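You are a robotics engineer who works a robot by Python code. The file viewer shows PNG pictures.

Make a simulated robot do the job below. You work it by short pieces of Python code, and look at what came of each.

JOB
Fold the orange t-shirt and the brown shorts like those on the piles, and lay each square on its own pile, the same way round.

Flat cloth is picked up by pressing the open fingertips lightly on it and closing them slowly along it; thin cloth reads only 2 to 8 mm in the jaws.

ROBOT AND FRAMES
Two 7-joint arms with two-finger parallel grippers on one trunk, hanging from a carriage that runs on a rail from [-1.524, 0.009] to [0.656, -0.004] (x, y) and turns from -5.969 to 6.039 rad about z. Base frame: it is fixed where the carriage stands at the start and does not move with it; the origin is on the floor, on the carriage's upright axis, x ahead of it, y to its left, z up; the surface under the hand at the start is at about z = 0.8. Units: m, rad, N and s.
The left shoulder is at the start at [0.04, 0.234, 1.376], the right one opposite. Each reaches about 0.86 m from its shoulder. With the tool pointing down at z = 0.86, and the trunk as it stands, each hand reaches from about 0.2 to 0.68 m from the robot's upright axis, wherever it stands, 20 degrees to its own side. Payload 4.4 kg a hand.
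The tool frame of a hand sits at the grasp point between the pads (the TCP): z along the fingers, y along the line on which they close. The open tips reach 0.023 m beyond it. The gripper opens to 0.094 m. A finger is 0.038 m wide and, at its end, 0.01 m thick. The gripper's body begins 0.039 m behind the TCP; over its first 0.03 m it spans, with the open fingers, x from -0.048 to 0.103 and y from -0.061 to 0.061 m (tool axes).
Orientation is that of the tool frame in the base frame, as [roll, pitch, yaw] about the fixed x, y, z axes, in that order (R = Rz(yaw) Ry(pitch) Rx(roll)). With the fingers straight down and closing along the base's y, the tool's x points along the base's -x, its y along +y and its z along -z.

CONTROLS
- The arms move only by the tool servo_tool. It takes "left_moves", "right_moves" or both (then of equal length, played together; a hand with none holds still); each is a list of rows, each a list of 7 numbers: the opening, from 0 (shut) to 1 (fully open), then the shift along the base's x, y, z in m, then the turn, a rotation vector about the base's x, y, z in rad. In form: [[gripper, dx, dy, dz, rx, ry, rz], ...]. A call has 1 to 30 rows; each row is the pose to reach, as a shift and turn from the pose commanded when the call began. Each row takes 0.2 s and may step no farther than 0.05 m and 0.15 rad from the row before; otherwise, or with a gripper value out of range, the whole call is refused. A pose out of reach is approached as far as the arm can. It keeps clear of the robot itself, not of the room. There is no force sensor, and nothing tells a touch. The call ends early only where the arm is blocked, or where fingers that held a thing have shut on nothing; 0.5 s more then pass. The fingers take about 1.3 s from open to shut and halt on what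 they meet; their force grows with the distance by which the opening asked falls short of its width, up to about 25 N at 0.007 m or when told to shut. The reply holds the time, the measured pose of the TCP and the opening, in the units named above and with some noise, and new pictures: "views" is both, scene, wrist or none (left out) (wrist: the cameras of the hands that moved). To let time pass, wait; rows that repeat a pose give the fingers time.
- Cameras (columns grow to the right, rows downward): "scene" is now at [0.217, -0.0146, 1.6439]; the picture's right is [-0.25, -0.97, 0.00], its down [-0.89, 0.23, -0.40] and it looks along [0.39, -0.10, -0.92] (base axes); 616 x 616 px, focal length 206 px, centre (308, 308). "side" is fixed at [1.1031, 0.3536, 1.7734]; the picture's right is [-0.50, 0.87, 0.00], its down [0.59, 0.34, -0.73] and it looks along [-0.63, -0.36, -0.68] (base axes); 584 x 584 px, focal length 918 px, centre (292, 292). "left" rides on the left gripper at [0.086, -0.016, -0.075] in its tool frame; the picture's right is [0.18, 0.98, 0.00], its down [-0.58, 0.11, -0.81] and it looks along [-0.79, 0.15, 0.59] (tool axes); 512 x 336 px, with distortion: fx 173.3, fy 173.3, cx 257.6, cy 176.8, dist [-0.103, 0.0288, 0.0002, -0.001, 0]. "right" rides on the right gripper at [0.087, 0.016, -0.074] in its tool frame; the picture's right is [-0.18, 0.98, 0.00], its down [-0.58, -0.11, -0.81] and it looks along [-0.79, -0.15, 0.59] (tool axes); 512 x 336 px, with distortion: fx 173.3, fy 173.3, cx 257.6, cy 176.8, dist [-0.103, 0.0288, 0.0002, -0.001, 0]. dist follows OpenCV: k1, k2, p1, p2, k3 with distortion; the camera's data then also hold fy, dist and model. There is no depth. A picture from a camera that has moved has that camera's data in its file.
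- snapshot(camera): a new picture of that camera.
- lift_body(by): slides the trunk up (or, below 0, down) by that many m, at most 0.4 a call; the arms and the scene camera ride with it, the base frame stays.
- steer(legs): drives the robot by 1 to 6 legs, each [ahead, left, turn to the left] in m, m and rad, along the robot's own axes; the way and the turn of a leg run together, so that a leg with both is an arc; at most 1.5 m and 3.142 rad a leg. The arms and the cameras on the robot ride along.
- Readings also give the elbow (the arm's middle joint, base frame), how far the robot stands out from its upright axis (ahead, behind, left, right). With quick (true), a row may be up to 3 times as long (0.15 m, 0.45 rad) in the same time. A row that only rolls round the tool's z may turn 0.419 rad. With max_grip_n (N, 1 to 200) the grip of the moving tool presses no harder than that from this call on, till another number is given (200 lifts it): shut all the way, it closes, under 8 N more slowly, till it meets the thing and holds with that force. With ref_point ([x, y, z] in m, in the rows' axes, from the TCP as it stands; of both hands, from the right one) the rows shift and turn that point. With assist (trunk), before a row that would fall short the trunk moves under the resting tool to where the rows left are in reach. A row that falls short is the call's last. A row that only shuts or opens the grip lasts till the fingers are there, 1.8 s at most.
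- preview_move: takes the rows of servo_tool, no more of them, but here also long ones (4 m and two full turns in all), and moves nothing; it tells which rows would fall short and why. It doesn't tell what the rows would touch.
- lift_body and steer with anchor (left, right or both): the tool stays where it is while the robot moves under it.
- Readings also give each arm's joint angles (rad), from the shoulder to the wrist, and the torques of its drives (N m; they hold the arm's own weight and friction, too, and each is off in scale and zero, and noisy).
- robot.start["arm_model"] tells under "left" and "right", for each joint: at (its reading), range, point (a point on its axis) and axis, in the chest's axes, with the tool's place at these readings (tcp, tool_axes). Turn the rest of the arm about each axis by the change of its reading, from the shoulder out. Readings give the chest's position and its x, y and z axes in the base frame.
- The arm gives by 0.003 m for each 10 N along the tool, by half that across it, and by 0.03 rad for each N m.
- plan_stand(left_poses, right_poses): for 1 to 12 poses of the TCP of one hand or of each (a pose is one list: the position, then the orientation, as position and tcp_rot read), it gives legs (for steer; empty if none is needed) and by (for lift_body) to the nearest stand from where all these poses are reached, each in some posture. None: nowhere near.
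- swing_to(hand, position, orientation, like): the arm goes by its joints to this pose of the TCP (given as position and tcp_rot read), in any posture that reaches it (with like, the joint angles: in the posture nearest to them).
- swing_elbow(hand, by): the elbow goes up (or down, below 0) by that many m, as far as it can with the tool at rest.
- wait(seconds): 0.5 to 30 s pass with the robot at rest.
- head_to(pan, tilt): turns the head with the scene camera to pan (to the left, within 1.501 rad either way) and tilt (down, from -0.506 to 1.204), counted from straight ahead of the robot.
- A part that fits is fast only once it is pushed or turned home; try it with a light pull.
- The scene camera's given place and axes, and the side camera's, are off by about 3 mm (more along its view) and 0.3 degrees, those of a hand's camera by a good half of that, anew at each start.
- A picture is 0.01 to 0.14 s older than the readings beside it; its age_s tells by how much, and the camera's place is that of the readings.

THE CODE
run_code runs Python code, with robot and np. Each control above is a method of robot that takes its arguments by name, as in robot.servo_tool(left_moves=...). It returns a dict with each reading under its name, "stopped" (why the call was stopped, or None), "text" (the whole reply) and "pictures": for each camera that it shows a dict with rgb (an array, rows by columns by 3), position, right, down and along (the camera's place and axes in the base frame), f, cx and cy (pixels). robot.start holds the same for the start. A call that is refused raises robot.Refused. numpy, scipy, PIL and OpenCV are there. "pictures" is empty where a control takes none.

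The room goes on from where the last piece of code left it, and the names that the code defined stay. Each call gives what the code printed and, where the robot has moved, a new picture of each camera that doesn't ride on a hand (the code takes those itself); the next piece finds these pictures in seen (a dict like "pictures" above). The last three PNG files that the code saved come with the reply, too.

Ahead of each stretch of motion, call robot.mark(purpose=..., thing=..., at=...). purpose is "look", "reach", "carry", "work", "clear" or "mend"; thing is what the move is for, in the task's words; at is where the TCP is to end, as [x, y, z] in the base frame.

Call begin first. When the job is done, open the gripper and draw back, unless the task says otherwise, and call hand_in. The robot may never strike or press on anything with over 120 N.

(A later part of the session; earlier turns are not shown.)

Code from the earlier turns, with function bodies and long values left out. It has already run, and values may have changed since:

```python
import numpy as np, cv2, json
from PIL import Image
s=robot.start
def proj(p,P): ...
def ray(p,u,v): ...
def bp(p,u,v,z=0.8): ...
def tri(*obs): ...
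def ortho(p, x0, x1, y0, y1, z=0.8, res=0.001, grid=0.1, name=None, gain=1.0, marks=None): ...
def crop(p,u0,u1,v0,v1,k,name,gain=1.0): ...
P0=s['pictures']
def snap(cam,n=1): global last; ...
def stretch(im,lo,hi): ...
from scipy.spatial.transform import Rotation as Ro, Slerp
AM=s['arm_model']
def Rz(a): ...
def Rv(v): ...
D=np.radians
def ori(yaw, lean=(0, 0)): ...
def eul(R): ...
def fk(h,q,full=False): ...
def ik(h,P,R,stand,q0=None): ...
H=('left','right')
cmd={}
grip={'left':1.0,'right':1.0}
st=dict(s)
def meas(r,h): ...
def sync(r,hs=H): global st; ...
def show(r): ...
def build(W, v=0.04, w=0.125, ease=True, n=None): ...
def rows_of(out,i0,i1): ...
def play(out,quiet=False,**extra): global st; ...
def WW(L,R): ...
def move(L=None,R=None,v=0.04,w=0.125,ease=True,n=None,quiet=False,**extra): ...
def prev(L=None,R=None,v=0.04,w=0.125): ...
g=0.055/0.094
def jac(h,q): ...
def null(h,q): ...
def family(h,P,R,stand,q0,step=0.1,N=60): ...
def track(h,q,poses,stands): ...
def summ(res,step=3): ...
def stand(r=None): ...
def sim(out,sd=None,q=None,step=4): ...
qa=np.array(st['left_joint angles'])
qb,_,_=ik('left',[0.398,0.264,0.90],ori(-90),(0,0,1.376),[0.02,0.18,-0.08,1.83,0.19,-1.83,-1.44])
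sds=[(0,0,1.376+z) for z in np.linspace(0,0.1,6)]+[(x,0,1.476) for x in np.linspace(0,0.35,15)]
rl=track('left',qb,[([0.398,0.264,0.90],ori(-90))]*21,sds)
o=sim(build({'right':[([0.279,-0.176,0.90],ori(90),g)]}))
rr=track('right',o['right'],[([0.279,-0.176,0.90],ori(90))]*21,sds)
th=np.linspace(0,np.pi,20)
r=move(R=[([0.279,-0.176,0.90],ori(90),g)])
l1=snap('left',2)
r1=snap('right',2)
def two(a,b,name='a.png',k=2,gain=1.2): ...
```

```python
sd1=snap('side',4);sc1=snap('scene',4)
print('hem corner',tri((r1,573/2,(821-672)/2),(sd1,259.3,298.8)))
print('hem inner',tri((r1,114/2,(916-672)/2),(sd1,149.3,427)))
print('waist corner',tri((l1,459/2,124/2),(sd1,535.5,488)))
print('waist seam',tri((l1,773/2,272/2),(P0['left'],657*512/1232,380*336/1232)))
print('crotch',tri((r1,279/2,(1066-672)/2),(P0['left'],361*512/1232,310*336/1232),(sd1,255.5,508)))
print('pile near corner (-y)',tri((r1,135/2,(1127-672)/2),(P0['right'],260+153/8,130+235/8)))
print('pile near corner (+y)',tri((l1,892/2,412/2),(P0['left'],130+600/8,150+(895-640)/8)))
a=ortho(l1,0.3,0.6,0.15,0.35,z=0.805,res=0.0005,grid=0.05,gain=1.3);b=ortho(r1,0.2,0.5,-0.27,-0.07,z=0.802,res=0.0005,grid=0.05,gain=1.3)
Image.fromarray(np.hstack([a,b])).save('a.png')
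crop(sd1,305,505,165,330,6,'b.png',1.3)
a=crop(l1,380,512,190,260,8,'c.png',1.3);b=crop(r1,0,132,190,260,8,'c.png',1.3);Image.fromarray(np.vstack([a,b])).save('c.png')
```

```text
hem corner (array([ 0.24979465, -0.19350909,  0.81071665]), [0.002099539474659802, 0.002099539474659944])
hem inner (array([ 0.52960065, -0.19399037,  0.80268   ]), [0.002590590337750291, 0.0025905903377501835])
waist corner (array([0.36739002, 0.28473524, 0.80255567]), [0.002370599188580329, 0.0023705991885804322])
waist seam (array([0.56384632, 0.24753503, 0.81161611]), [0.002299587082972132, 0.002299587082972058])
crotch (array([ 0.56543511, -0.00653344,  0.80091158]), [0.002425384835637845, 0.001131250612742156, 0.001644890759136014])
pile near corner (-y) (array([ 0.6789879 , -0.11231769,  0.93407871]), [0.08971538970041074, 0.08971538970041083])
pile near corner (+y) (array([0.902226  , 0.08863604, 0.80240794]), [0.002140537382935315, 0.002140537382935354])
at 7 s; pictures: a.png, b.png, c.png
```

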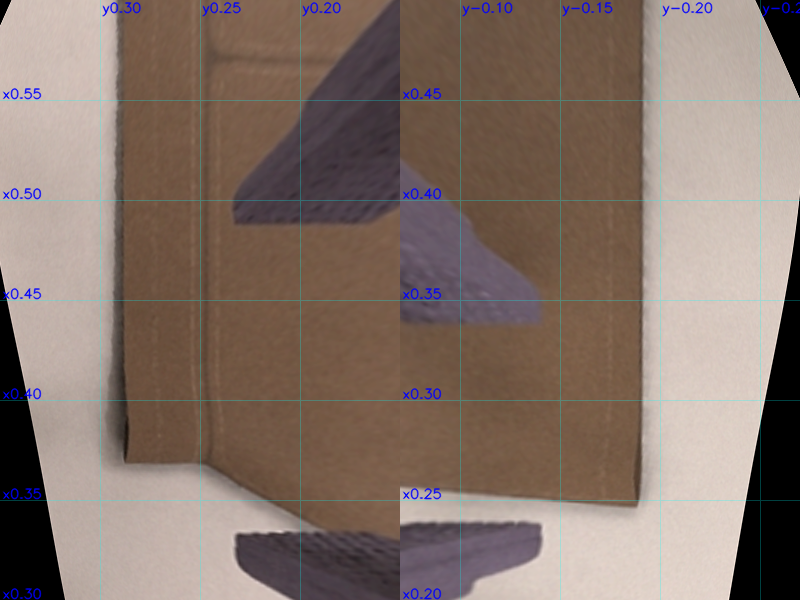

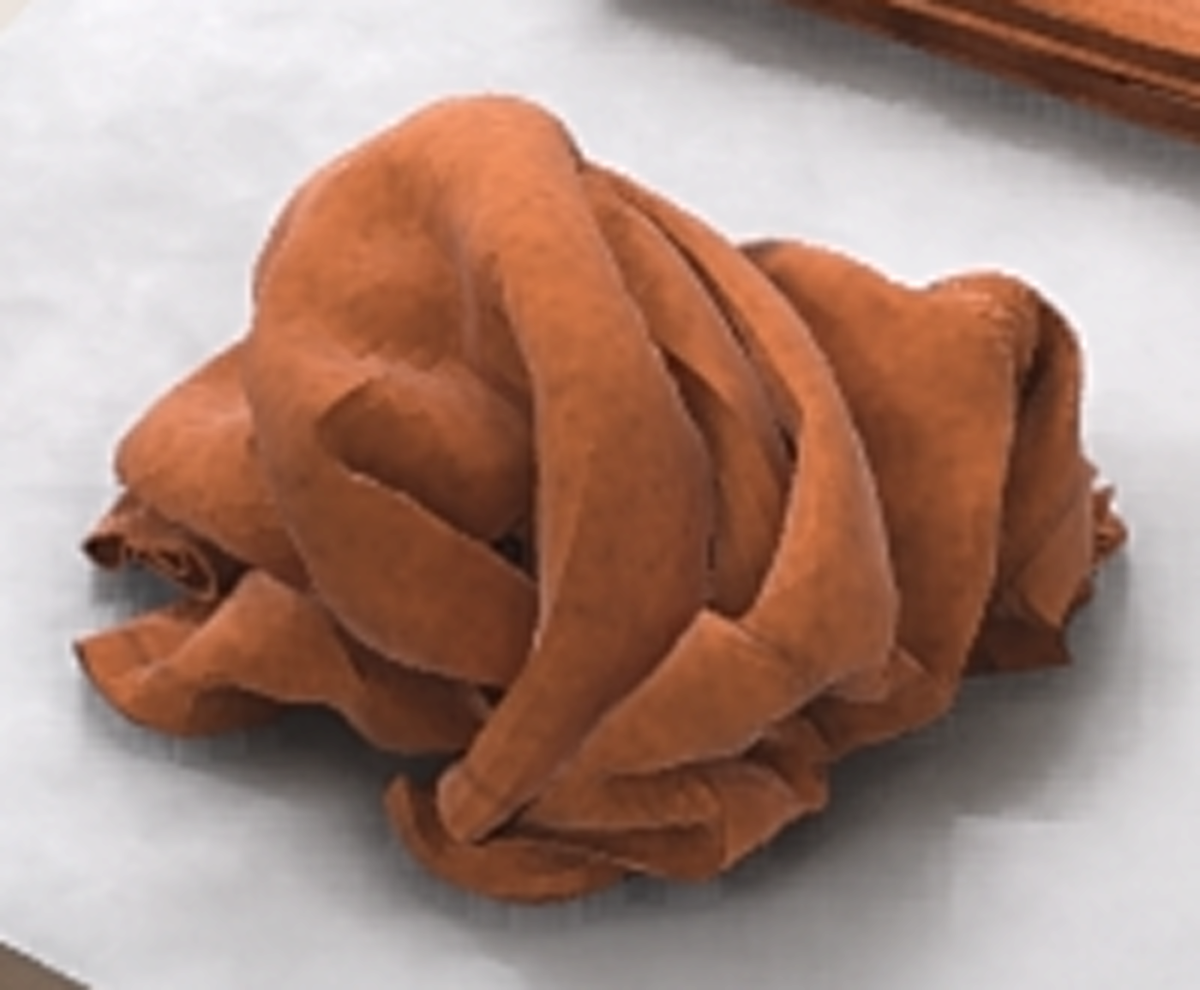

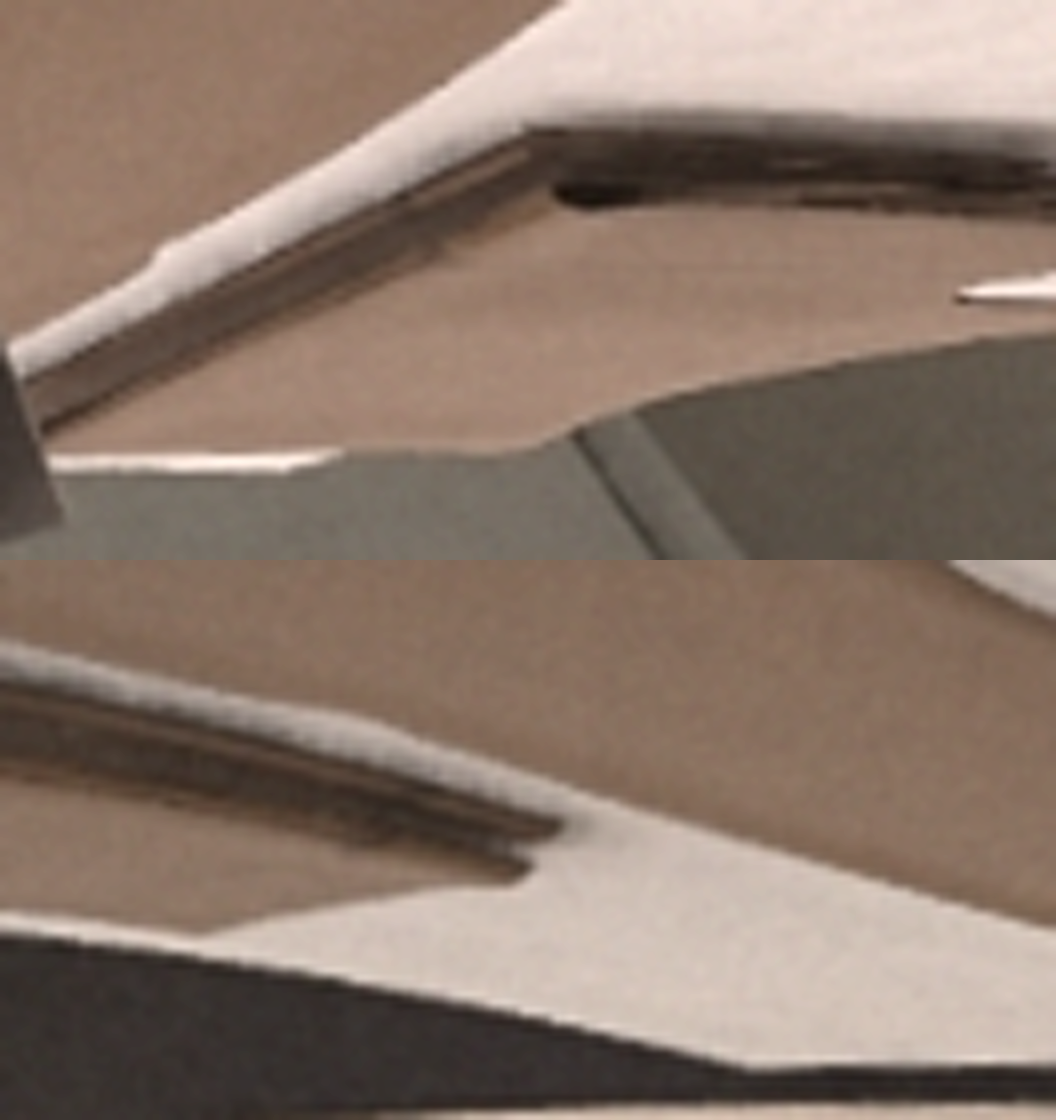

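```python
grip['left']=0.084/0.094
robot.mark(purpose='reach',thing='brown shorts',at=[0.279,-0.176,0.90])
r=robot.lift_body(by=0.11,anchor='both');st=r;show(r);print(r['left_elbow'],r['stands out'])
if r['left_elbow'][1]<0.37 and not r['stopped']:
    r=robot.steer(legs=[[0.335,0,0]],anchor='both');st=r;show(r);print(r['left_elbow'],r['stands out'])
sync(r)
sc2=snap('scene',4)
ortho(sc2,0.5,1.3,-0.35,0.5,z=0.825,res=0.0008,name='a.png',gain=1.4)
```

```text
t 9.8 stopped None base [0.0011, 0.002, -0.002] chest z 1.4859
  left [0.3982 0.2636 0.8996] err mm [ 0.4 -0.7 -0.4] rot err [ 0.002 -0.002  0.002] w 0.084 q [0.019, 0.183, -0.141, 1.499, 0.187, -1.494, -1.44] tau [7.53, 2.86, 0.37, 6.85, -0.1, -0.2, 0.1]
  right [ 0.2776 -0.175   0.899 ] err mm [-1.4  1.  -1. ] rot err [ 0.     0.004 -0.   ] w 0.0547 q [0.593, 0.688, -1.684, 1.78, 0.588, -1.117, -0.183] tau [11.14, 7.24, 5.47, 5.88, 0.25, -0.13, 0.35]
[0.078, 0.298, 1.118] [0.45, 0.09, 0.38, 0.52]
t 17.2 stopped None base [0.3385, -0.0028, -0.004] chest z 1.4858
  left [0.4005 0.2637 0.9002] err mm [ 2.7 -0.6  0.2] rot err [ 0.002 -0.002 -0.002] w 0.084 q [-0.859, 0.243, -0.093, 2.026, 0.094, -1.148, -1.361] tau [-7.68, 2.32, -0.63, 5.89, -0.01, -0.11, 0.1]
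  right [ 0.2791 -0.1752  0.8996] err mm [ 0.1  0.8 -0.4] rot err [-0.002  0.002 -0.003] w 0.0547 q [0.026, 0.724, -1.89, 1.976, -0.19, -1.276, 0.298] tau [-1.74, 7.22, -1.36, 7.07, 0.3, -0.03, 0.28]
[0.122, 0.32, 1.224] [0.28, 0.29, 0.38, 0.54]
at 17 s; pictures: scene, side, a.png
```

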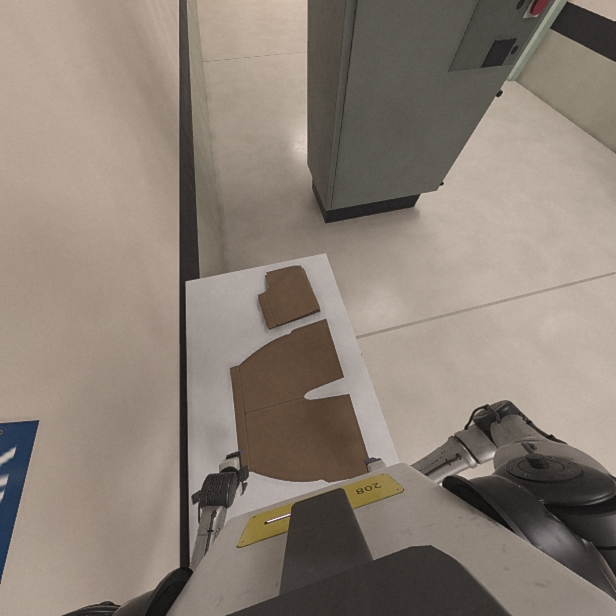

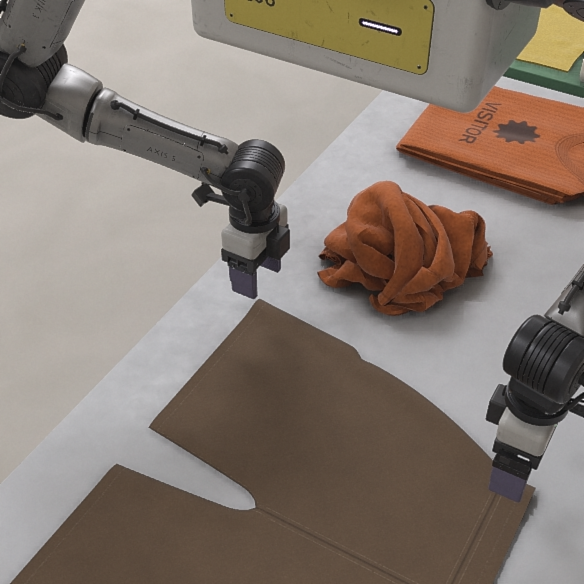

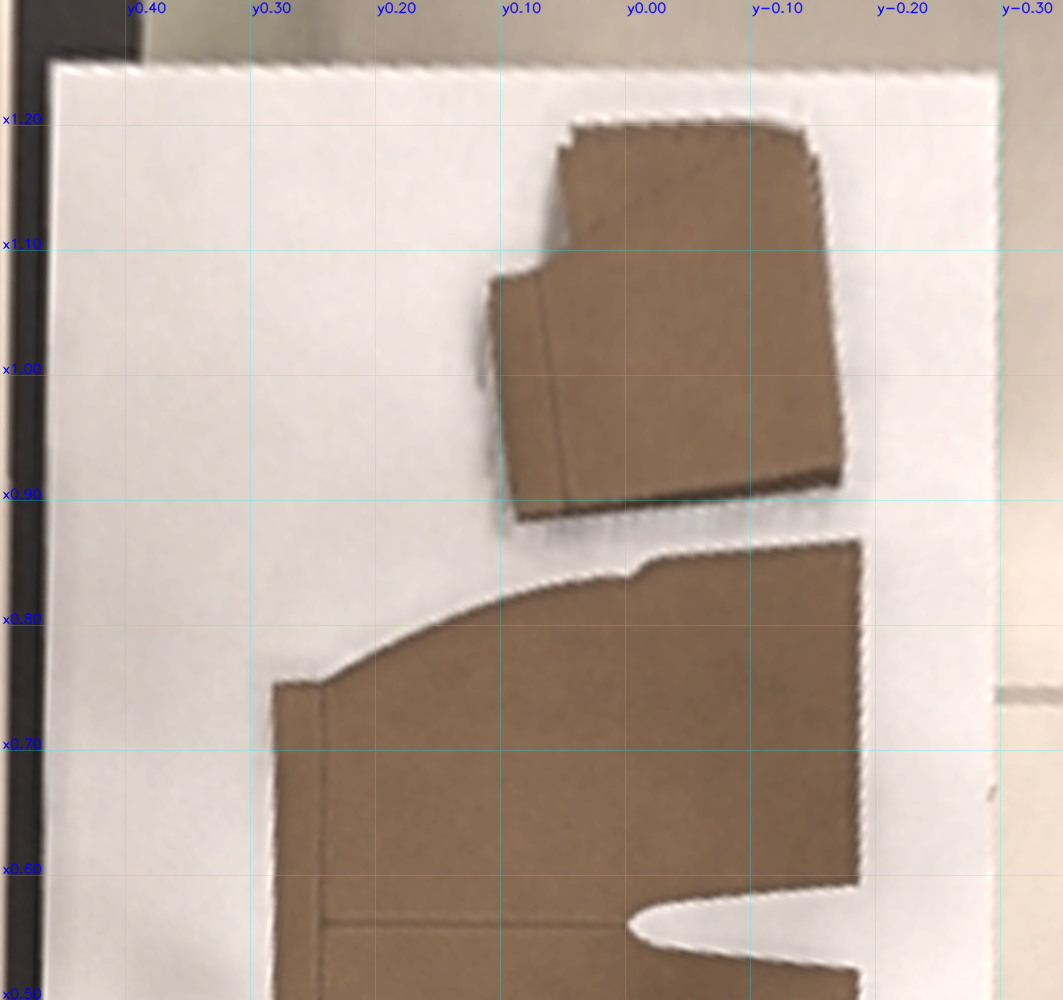

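```python
g=0.052/0.094
robot.mark(purpose='reach',thing='brown shorts',at=[0.272,-0.170,0.823])
r=move(L=[([0.392,0.267,0.84],ori(-90),g),([0.392,0.267,0.823],None,g)],R=[([0.272,-0.170,0.84],ori(90),g),([0.272,-0.170,0.823],None,g)],v=[0.025,0.008])
l1=snap('left',1);r1=snap('right',1);two(l1,r1)
```

```text
rows 7 wall 6.2
t 18.7 stopped None base [0.3386, -0.0028, -0.004] chest z 1.4869
  left [0.3922 0.2669 0.8259] err mm [ 0.2 -0.1  2.9] rot err [-0.002 -0.004  0.002] w 0.0521 q [-0.763, 0.22, -0.119, 1.74, 0.093, -0.953, -1.382] tau [-6.93, 1.44, -0.94, 3.36, -0.13, 0.01, 0.11]
  right [ 0.2718 -0.1694  0.8254] err mm [-0.2  0.6  2.4] rot err [-0.004 -0.002 -0.003] w 0.0519 q [-0.005, 0.614, -1.859, 1.681, -0.192, -1.098, 0.328] tau [-2.75, 5.81, -0.48, 4.5, 0.41, 0.39, 0.29]
at 19 s; pictures: scene, side, a.png
```

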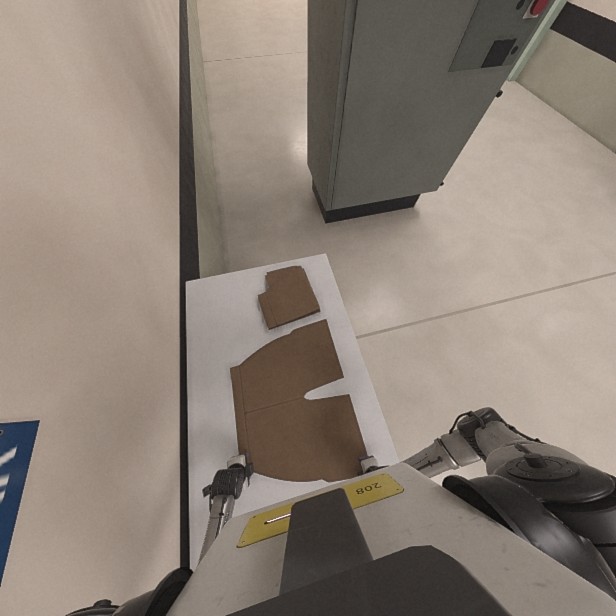

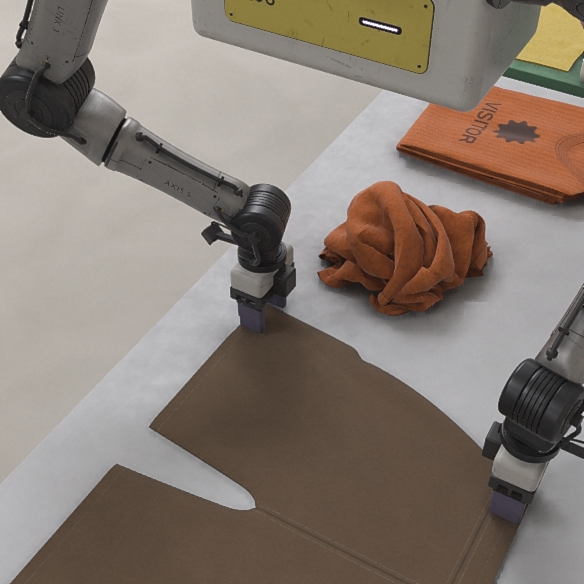

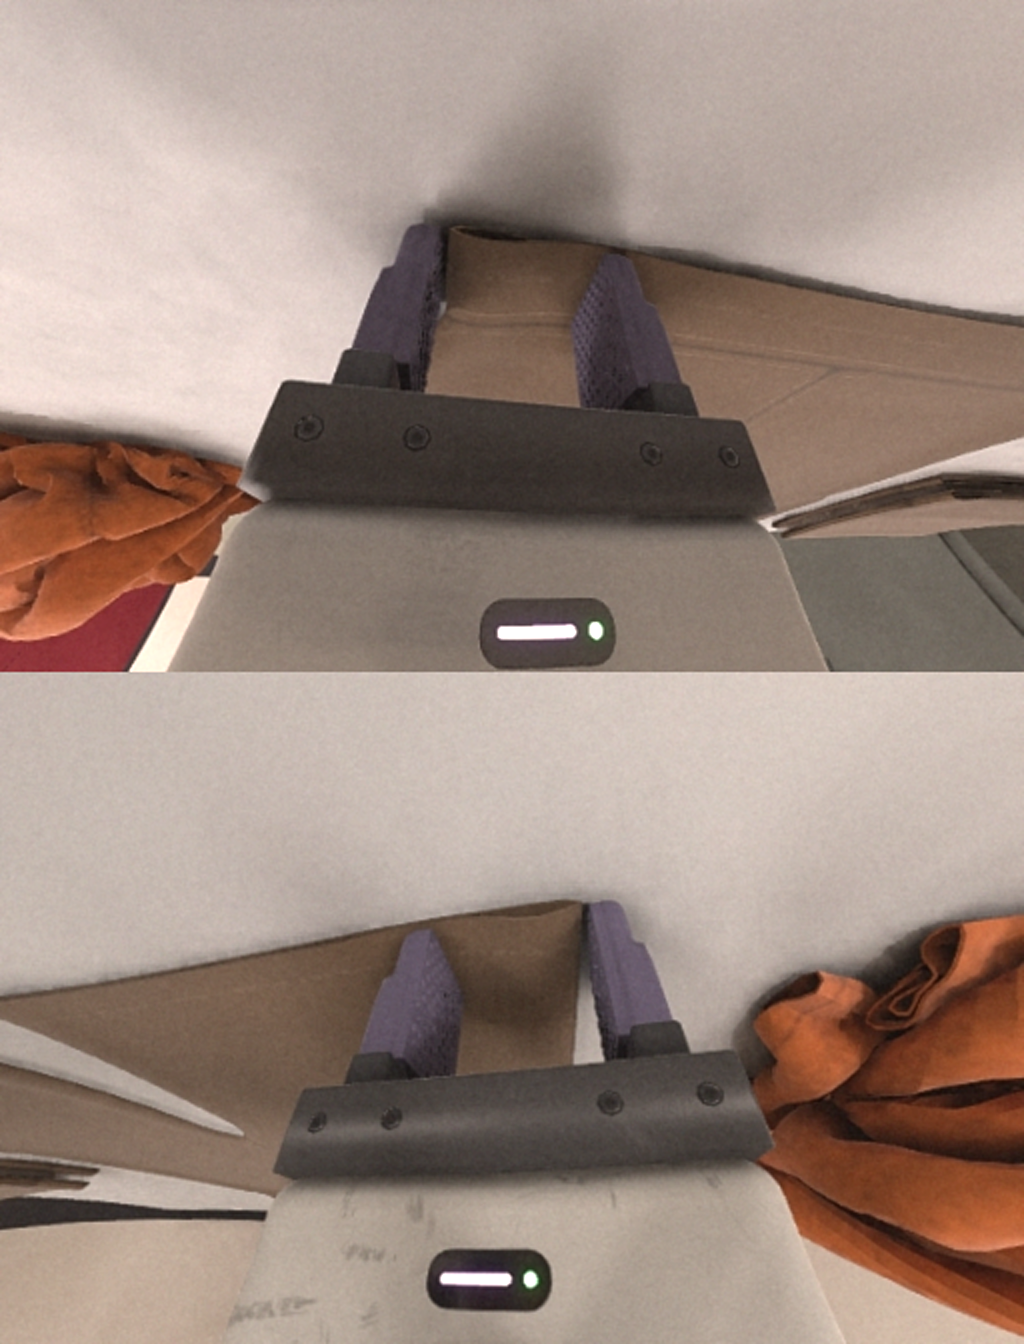

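```python
def rawpath(d):
    return {h:(np.array([x[0] for x in v],float),Ro.from_matrix(np.array([x[1] for x in v])),np.array([x[2] for x in v],float)) for h,v in d.items()}
def pinch(shift,n=7,hold=3,**extra):
    d={}
    for h,sft in shift.items():
        P,R=cmd[h];g0=grip[h];sft=np.array(sft,float)
        d[h]=[(P+sft*(i/n),R,g0*(1-i/n)) for i in range(1,n+1)]+[(P+sft,R,0.0)]*hold
    return play(rawpath(d),**extra)
def wr(name='a.png',n=1):
    global l1,r1
    l1=snap('left',n);r1=snap('right',n);two(l1,r1,name)
robot.mark(purpose='work',thing='brown shorts',at=[0.29,-0.170,0.823])
pinch({'left':[0.016,0,0.0005],'right':[0.016,0,0.0005]})
wr('a.png')
move(L=[([0.418,0.267,0.86],)],R=[([0.303,-0.170,0.885],)],v=0.025)
wr('b.png')
```

```text
rows 10 wall 33.7
t 21.2 stopped None base [0.3386, -0.0028, -0.004] chest z 1.4859
  left [0.4094 0.2669 0.826 ] err mm [ 1.4 -0.1  2.5] rot err [-0.002 -0.006  0.   ] w 0.0062 q [-0.728, 0.225, -0.124, 1.742, 0.101, -0.986, -1.381] tau [-7.34, 3.34, -0.54, 2.45, -0.17, -0.6, 0.09]
  right [ 0.2874 -0.1691  0.8261] err mm [-0.6  0.9  2.6] rot err [ 0.003 -0.002 -0.003] w 0.012 q [0.031, 0.623, -1.868, 1.702, -0.162, -1.094, 0.318] tau [0.01, 8.1, -0.21, 3.64, 0.32, -0.1, 0.29]
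rows 5 wall 16.7
t 22.7 stopped None base [0.3386, -0.0028, -0.004] chest z 1.4858
  left [0.4173 0.2669 0.8595] err mm [-0.7 -0.1 -0.5] rot err [-0.002 -0.002  0.   ] w 0.005 q [-0.761, 0.246, -0.117, 1.871, 0.11, -1.082, -1.363] tau [-6.22, 2.65, -0.11, 5.75, -0.23, 0.02, 0.14]
  right [ 0.3027 -0.17    0.8855] err mm [-0.3  0.   0.5] rot err [ 0.003 -0.002 -0.003] w 0.0111 q [0.052, 0.709, -1.855, 1.939, -0.141, -1.239, 0.264] tau [-1.21, 8.12, -0.77, 6.78, 0.24, -0.02, 0.29]
at 23 s; pictures: scene, side, a.png, b.png
```

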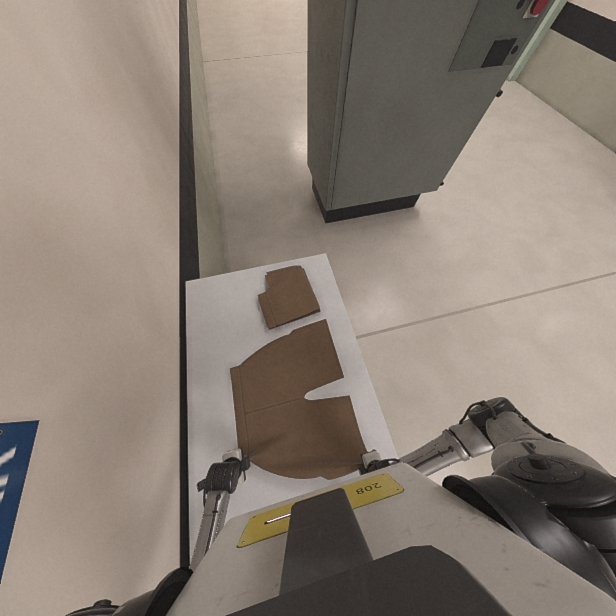

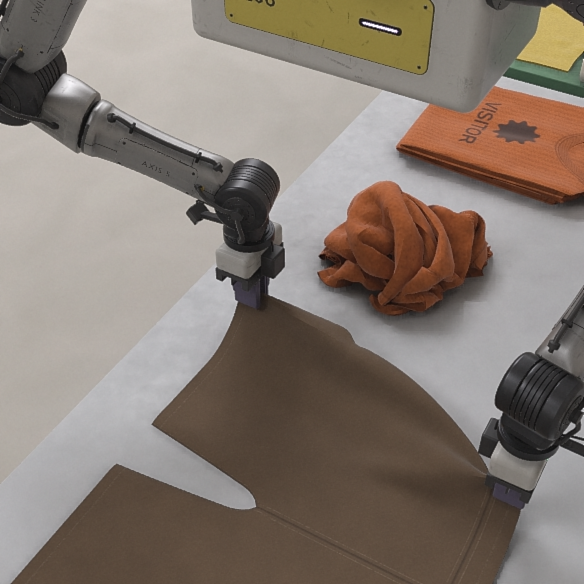

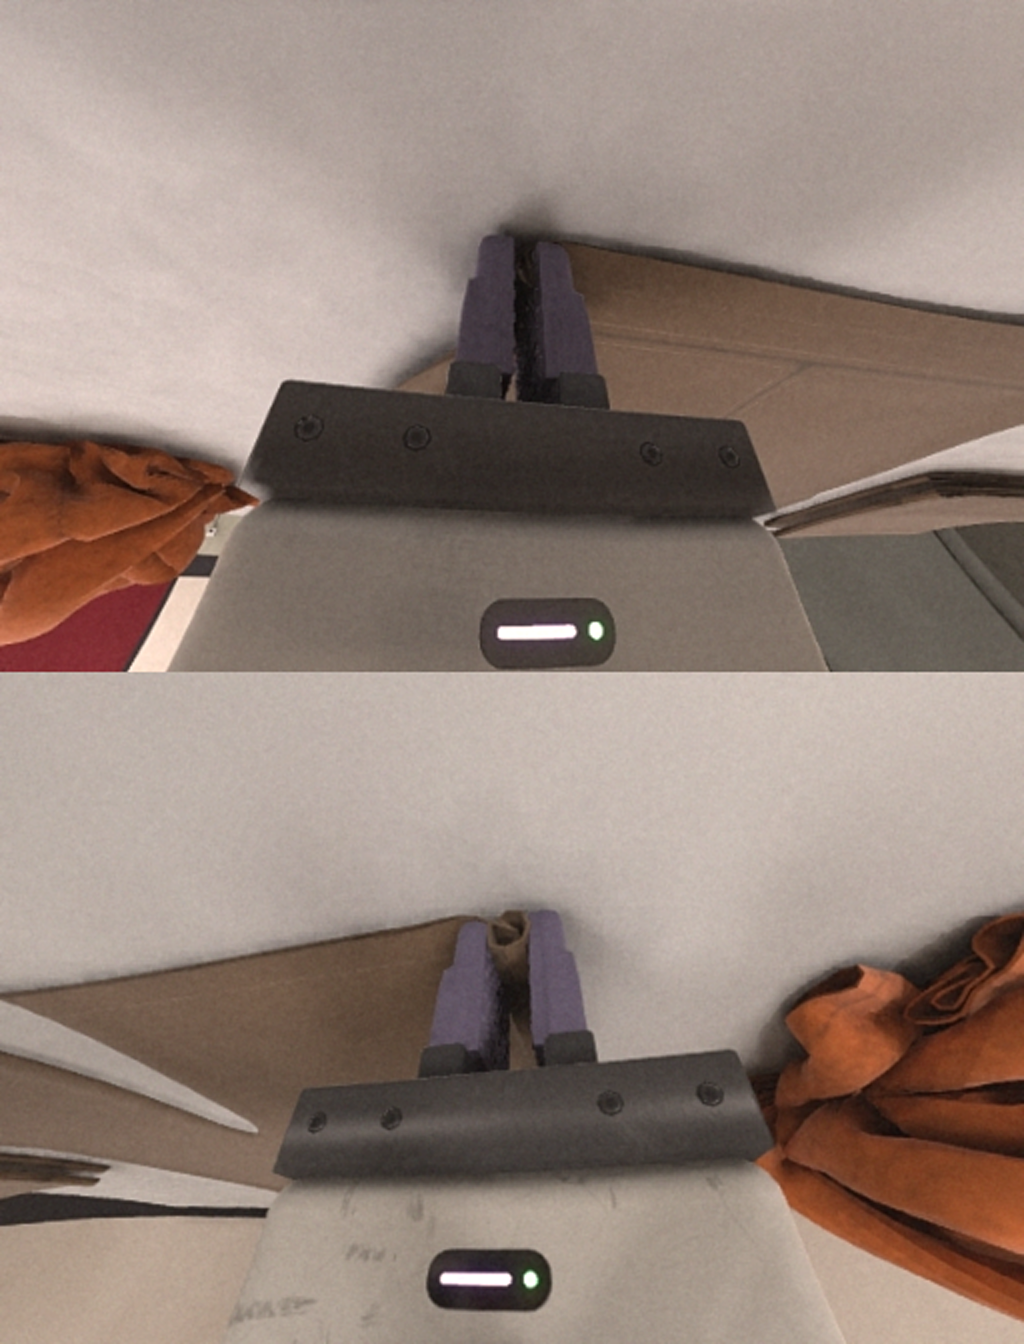

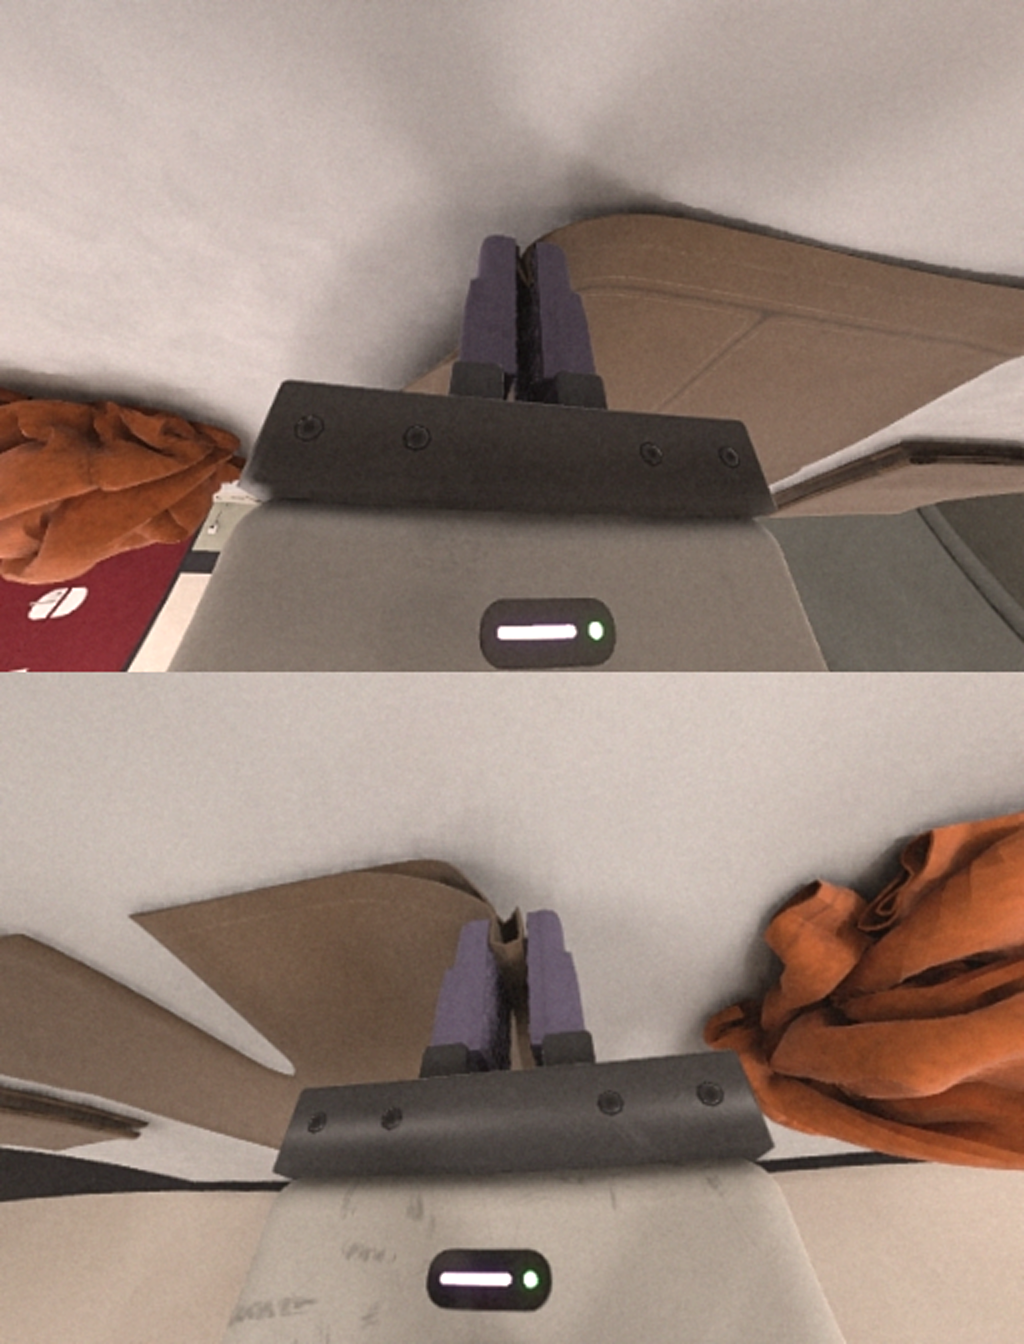

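```python
def arc(cx,r,y,ths,z0=0.825,k=0.88):
    o=[]
    for t in D(np.array(ths,float)):
        rr=r*(1-(1-k)*abs(np.sin(2*t))*0.6-(1-k)*0.6*np.sin(t)**2)
        o.append(([cx-rr*np.cos(t),y,z0+rr*np.sin(t)],))
    return o
ths=[35,60,90,120,145]
L=arc(0.565,0.15,0.267,ths)+[([0.708,0.267,0.853],)]
R=arc(0.565,0.27,-0.170,ths)+[([0.828,-0.170,0.858],)]
out=build(WW(L,R),v=0.036);sim(out,step=0)
robot.mark(purpose='work',thing='brown shorts',at=[0.832,-0.170,0.836])
play(out);print(st['left_elbow'])
wr('a.png');sc=snap('scene',2);ortho(sc,0.45,1.0,-0.3,0.4,z=0.805,res=0.0007,name='b.png',gain=1.4)
```

```text
left N 21 max err 0.0002 max elbow y 0.333 min elbow z 1.117 
   qmin [-0.76  0.2  -0.16  1.41  0.1  -1.61 -1.44] 
   qmax [-0.03  0.27 -0.09  2.12  0.21 -1.11 -1.35]
right N 21 max err 0.0003 max elbow y -0.33 min elbow z 1.187 
   qmin [ 0.07  0.34 -1.85  0.95 -0.13 -1.59 -0.83] 
   qmax [ 0.73  0.85 -1.43  2.45  0.94 -1.    0.24]
rows 21 wall 42.5
t 27.4 stopped None base [0.3386, -0.0028, -0.004] chest z 1.4858
  left [0.7082 0.2669 0.8526] err mm [ 0.2 -0.1 -0.4] rot err [-0.002 -0.002  0.   ] w 0.005 q [-0.024, 0.199, -0.164, 1.4, 0.201, -1.344, -1.442] tau [6.35, 3.32, 0.11, 6.63, -0.19, -0.06, 0.09]
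  right [ 0.8277 -0.1698  0.8581] err mm [-0.3  0.2  0.1] rot err [ 0.003 -0.002 -0.002] w 0.0111 q [0.705, 0.33, -1.417, 0.946, 0.937, -0.998, -0.831] tau [18.06, 4.36, 5.56, 3.24, 0.08, -0.14, 0.36]
[0.399, 0.301, 1.117]
at 28 s; pictures: scene, side, a.png, b.png
```

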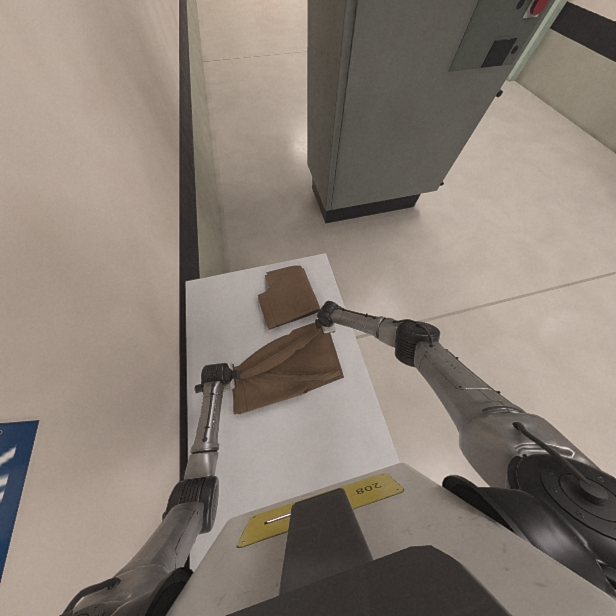

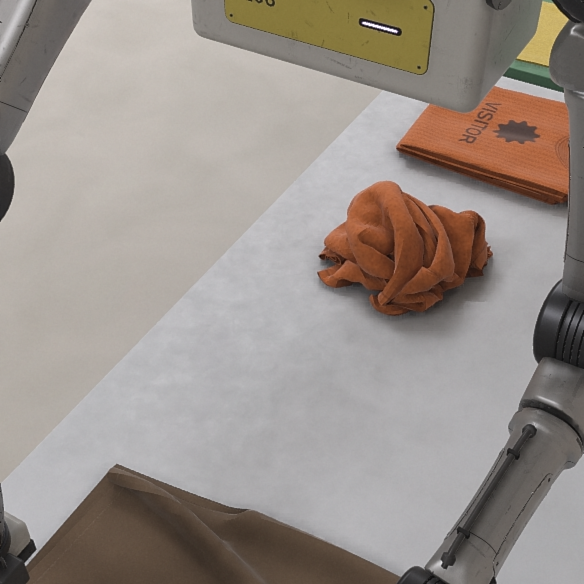

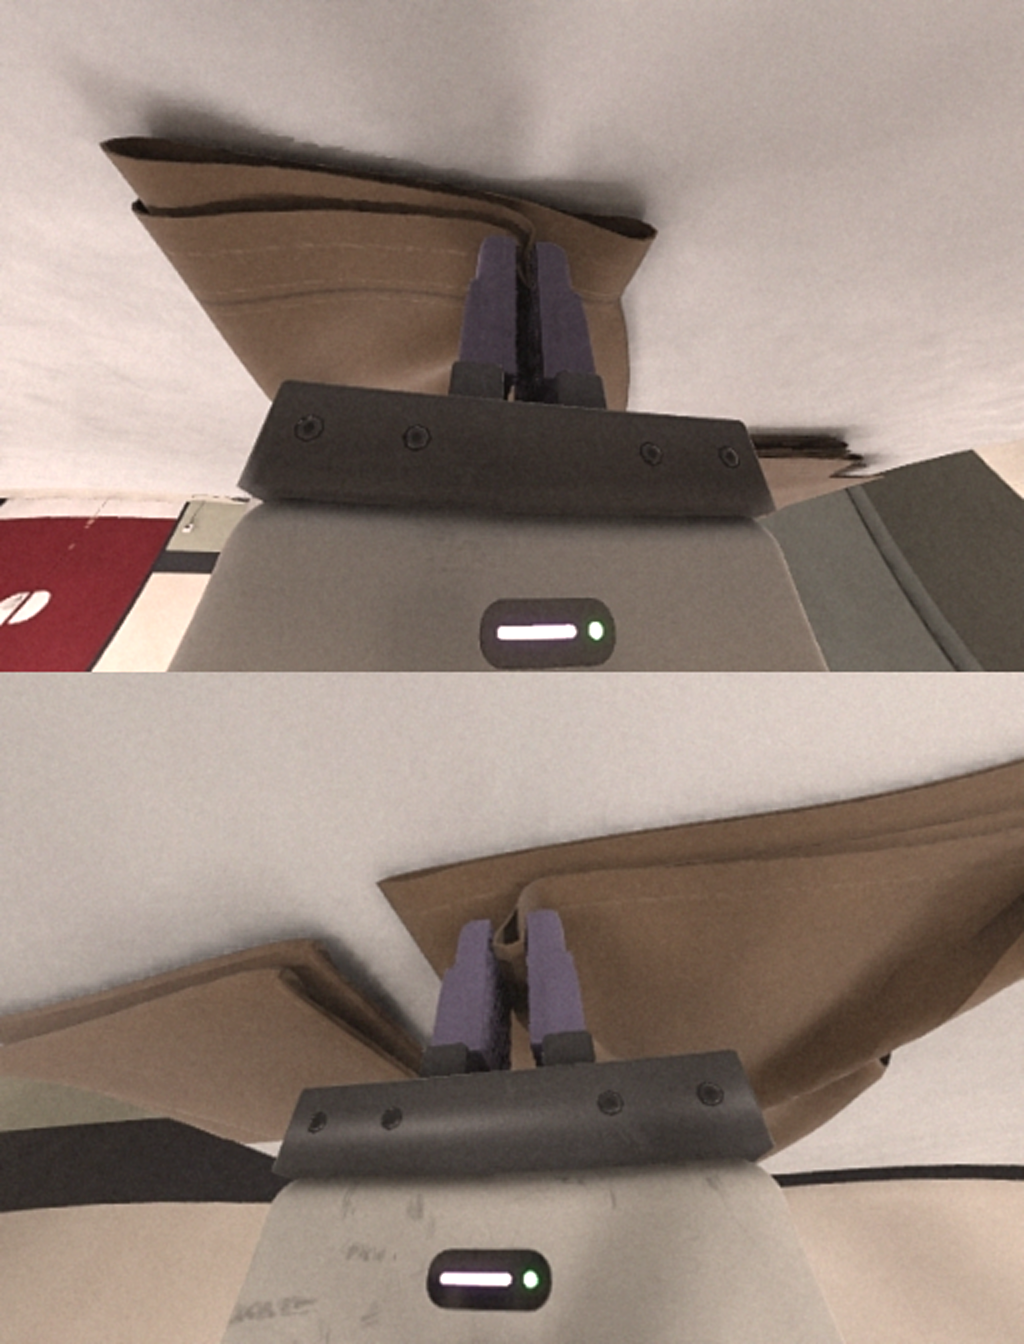

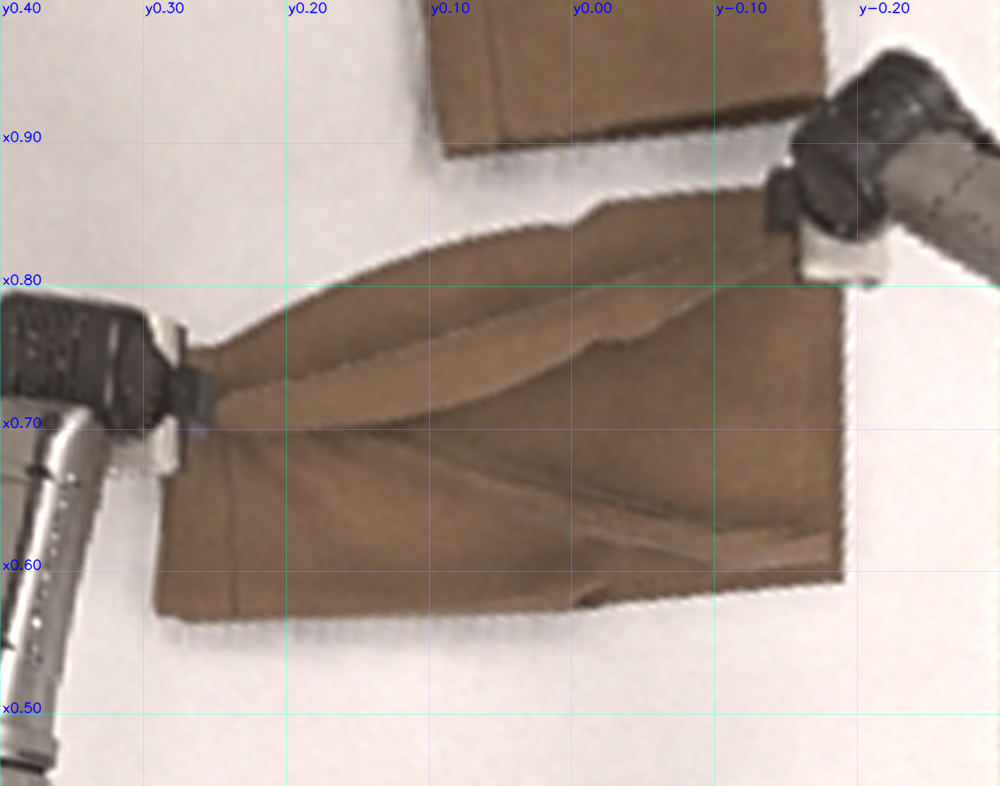

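```python
robot.mark(purpose='clear',thing='brown shorts',at=[0.885,-0.170,0.90])
gl=0.04/0.094
L=[([0.714,0.267,0.835],None,0),([0.722,0.267,0.835],None,gl*0.7),([0.745,0.267,0.835],None,gl),([0.775,0.267,0.842],None,gl),([0.79,0.267,0.90],None,gl)]
R=[([0.834,-0.170,0.835],None,0),([0.842,-0.170,0.835],None,gl*0.7),([0.862,-0.170,0.835],None,gl),([0.876,-0.170,0.848],None,gl),([0.885,-0.170,0.90],None,gl)]
out=build(WW(L,R),v=[0.015,0.003,0.01,0.015,0.03]);sim(out,step=0)
play(out)
wr('a.png');sc=snap('scene',2);ortho(sc,0.45,1.0,-0.3,0.4,z=0.805,res=0.0007,name='b.png',gain=1.4)
```

```text
left N 13 max err 0.0003 max elbow y 0.301 min elbow z 1.117 
   qmin [-0.02  0.17 -0.18  1.14  0.19 -1.46 -1.47] 
   qmax [ 0.18  0.19 -0.17  1.38  0.21 -1.28 -1.44]
right N 13 max err 0.0003 max elbow y -0.255 min elbow z 1.205 
   qmin [ 0.69  0.13 -1.42  0.51  0.94 -1.06 -1.11] 
   qmax [ 0.8   0.31 -1.37  0.9   1.05 -0.9  -0.86]
rows 13 wall 21.0
t 31.1 stopped None base [0.3386, -0.0028, -0.004] chest z 1.4862
  left [0.79   0.2671 0.9004] err mm [0.  0.1 0.4] rot err [-0.002  0.002 -0.002] w 0.0401 q [0.173, 0.187, -0.164, 1.316, 0.215, -1.464, -1.461] tau [11.13, 2.53, 0.48, 6.52, -0.03, 0.03, 0.1]
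  right [ 0.8846 -0.17    0.8997] err mm [-0.4  0.  -0.3] rot err [ 0.002  0.002 -0.003] w 0.0399 q [0.812, 0.279, -1.4, 0.833, 1.035, -1.054, -0.939] tau [20.26, 3.28, 5.93, 3.45, 0.32, -0.09, 0.29]
at 31 s; pictures: scene, side, a.png, b.png
```

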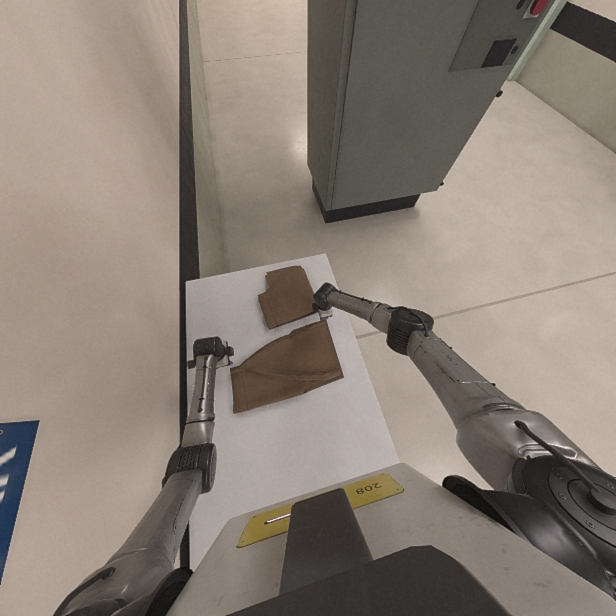

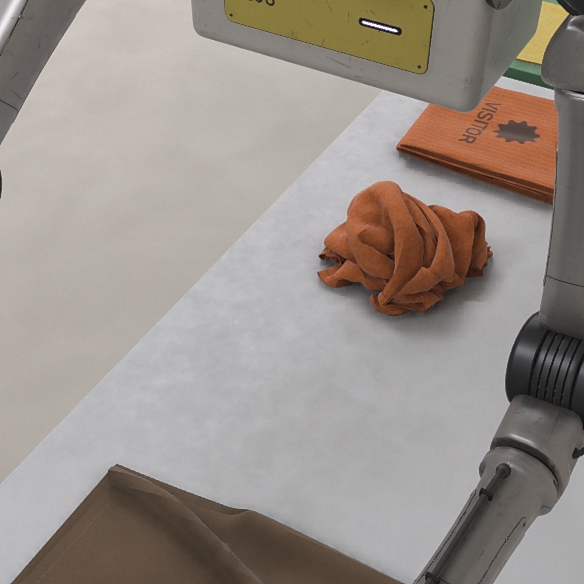

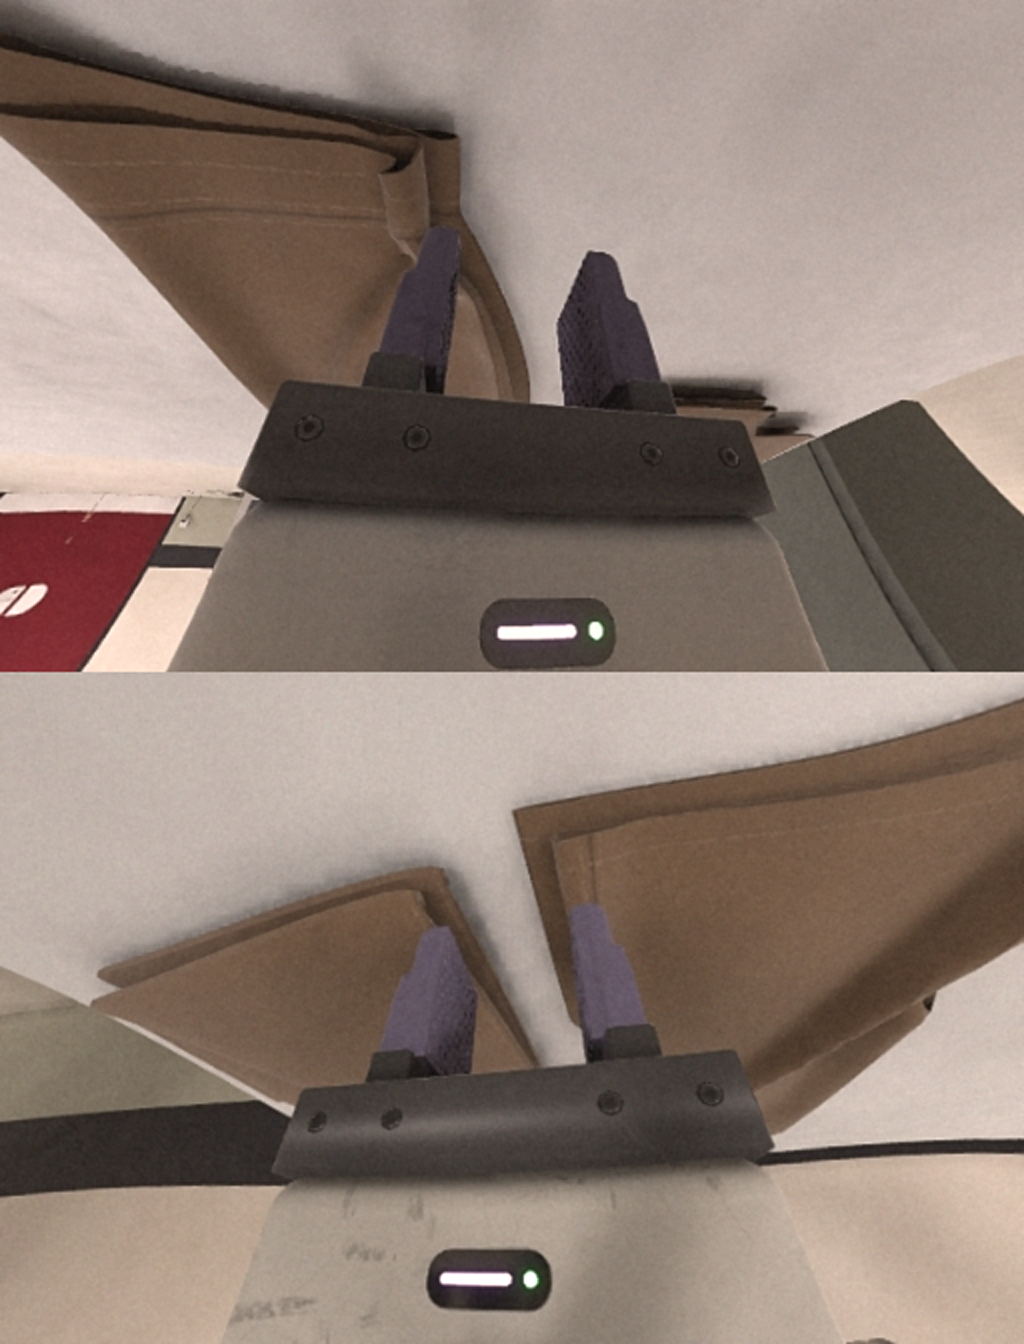

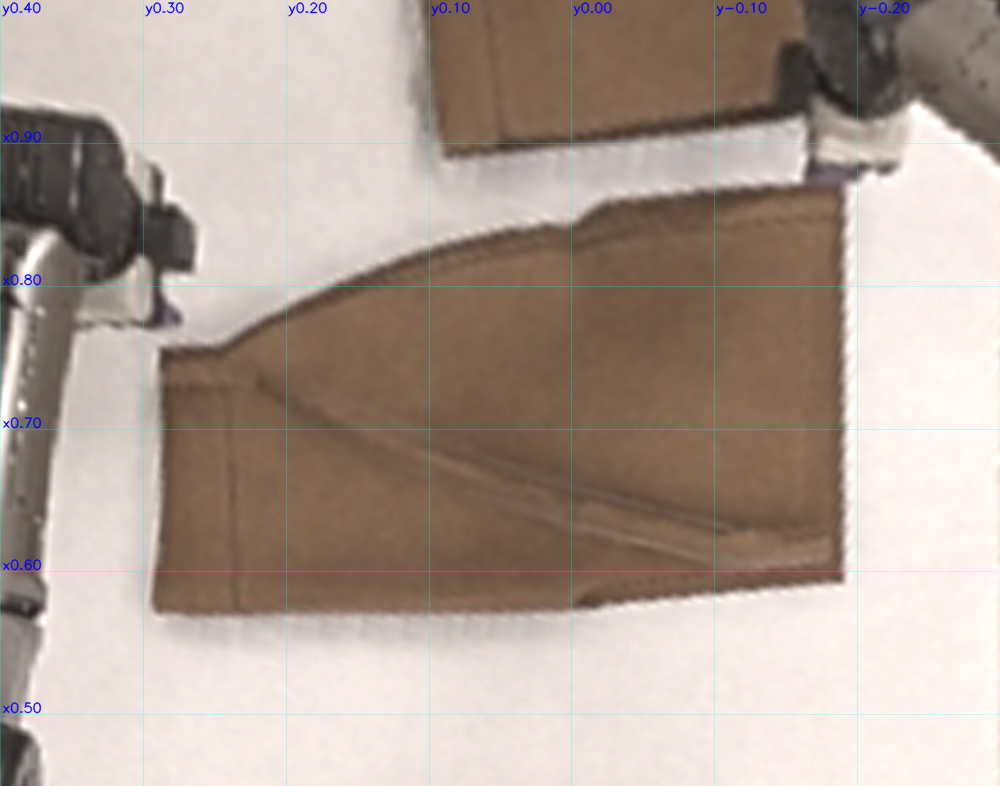

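```python
sd=snap('side',3)
crop(sd,0,420,440,584,3,'a.png',1.8)
l1=snap('left',3);r1=snap('right',3)
a=crop(l1,150,290,40,180,6,'b.png',1.5)
crop(r1,230,512,0,240,4,'c.png',1.5)
```

```text
at 31 s; pictures: a.png, b.png, c.png
```

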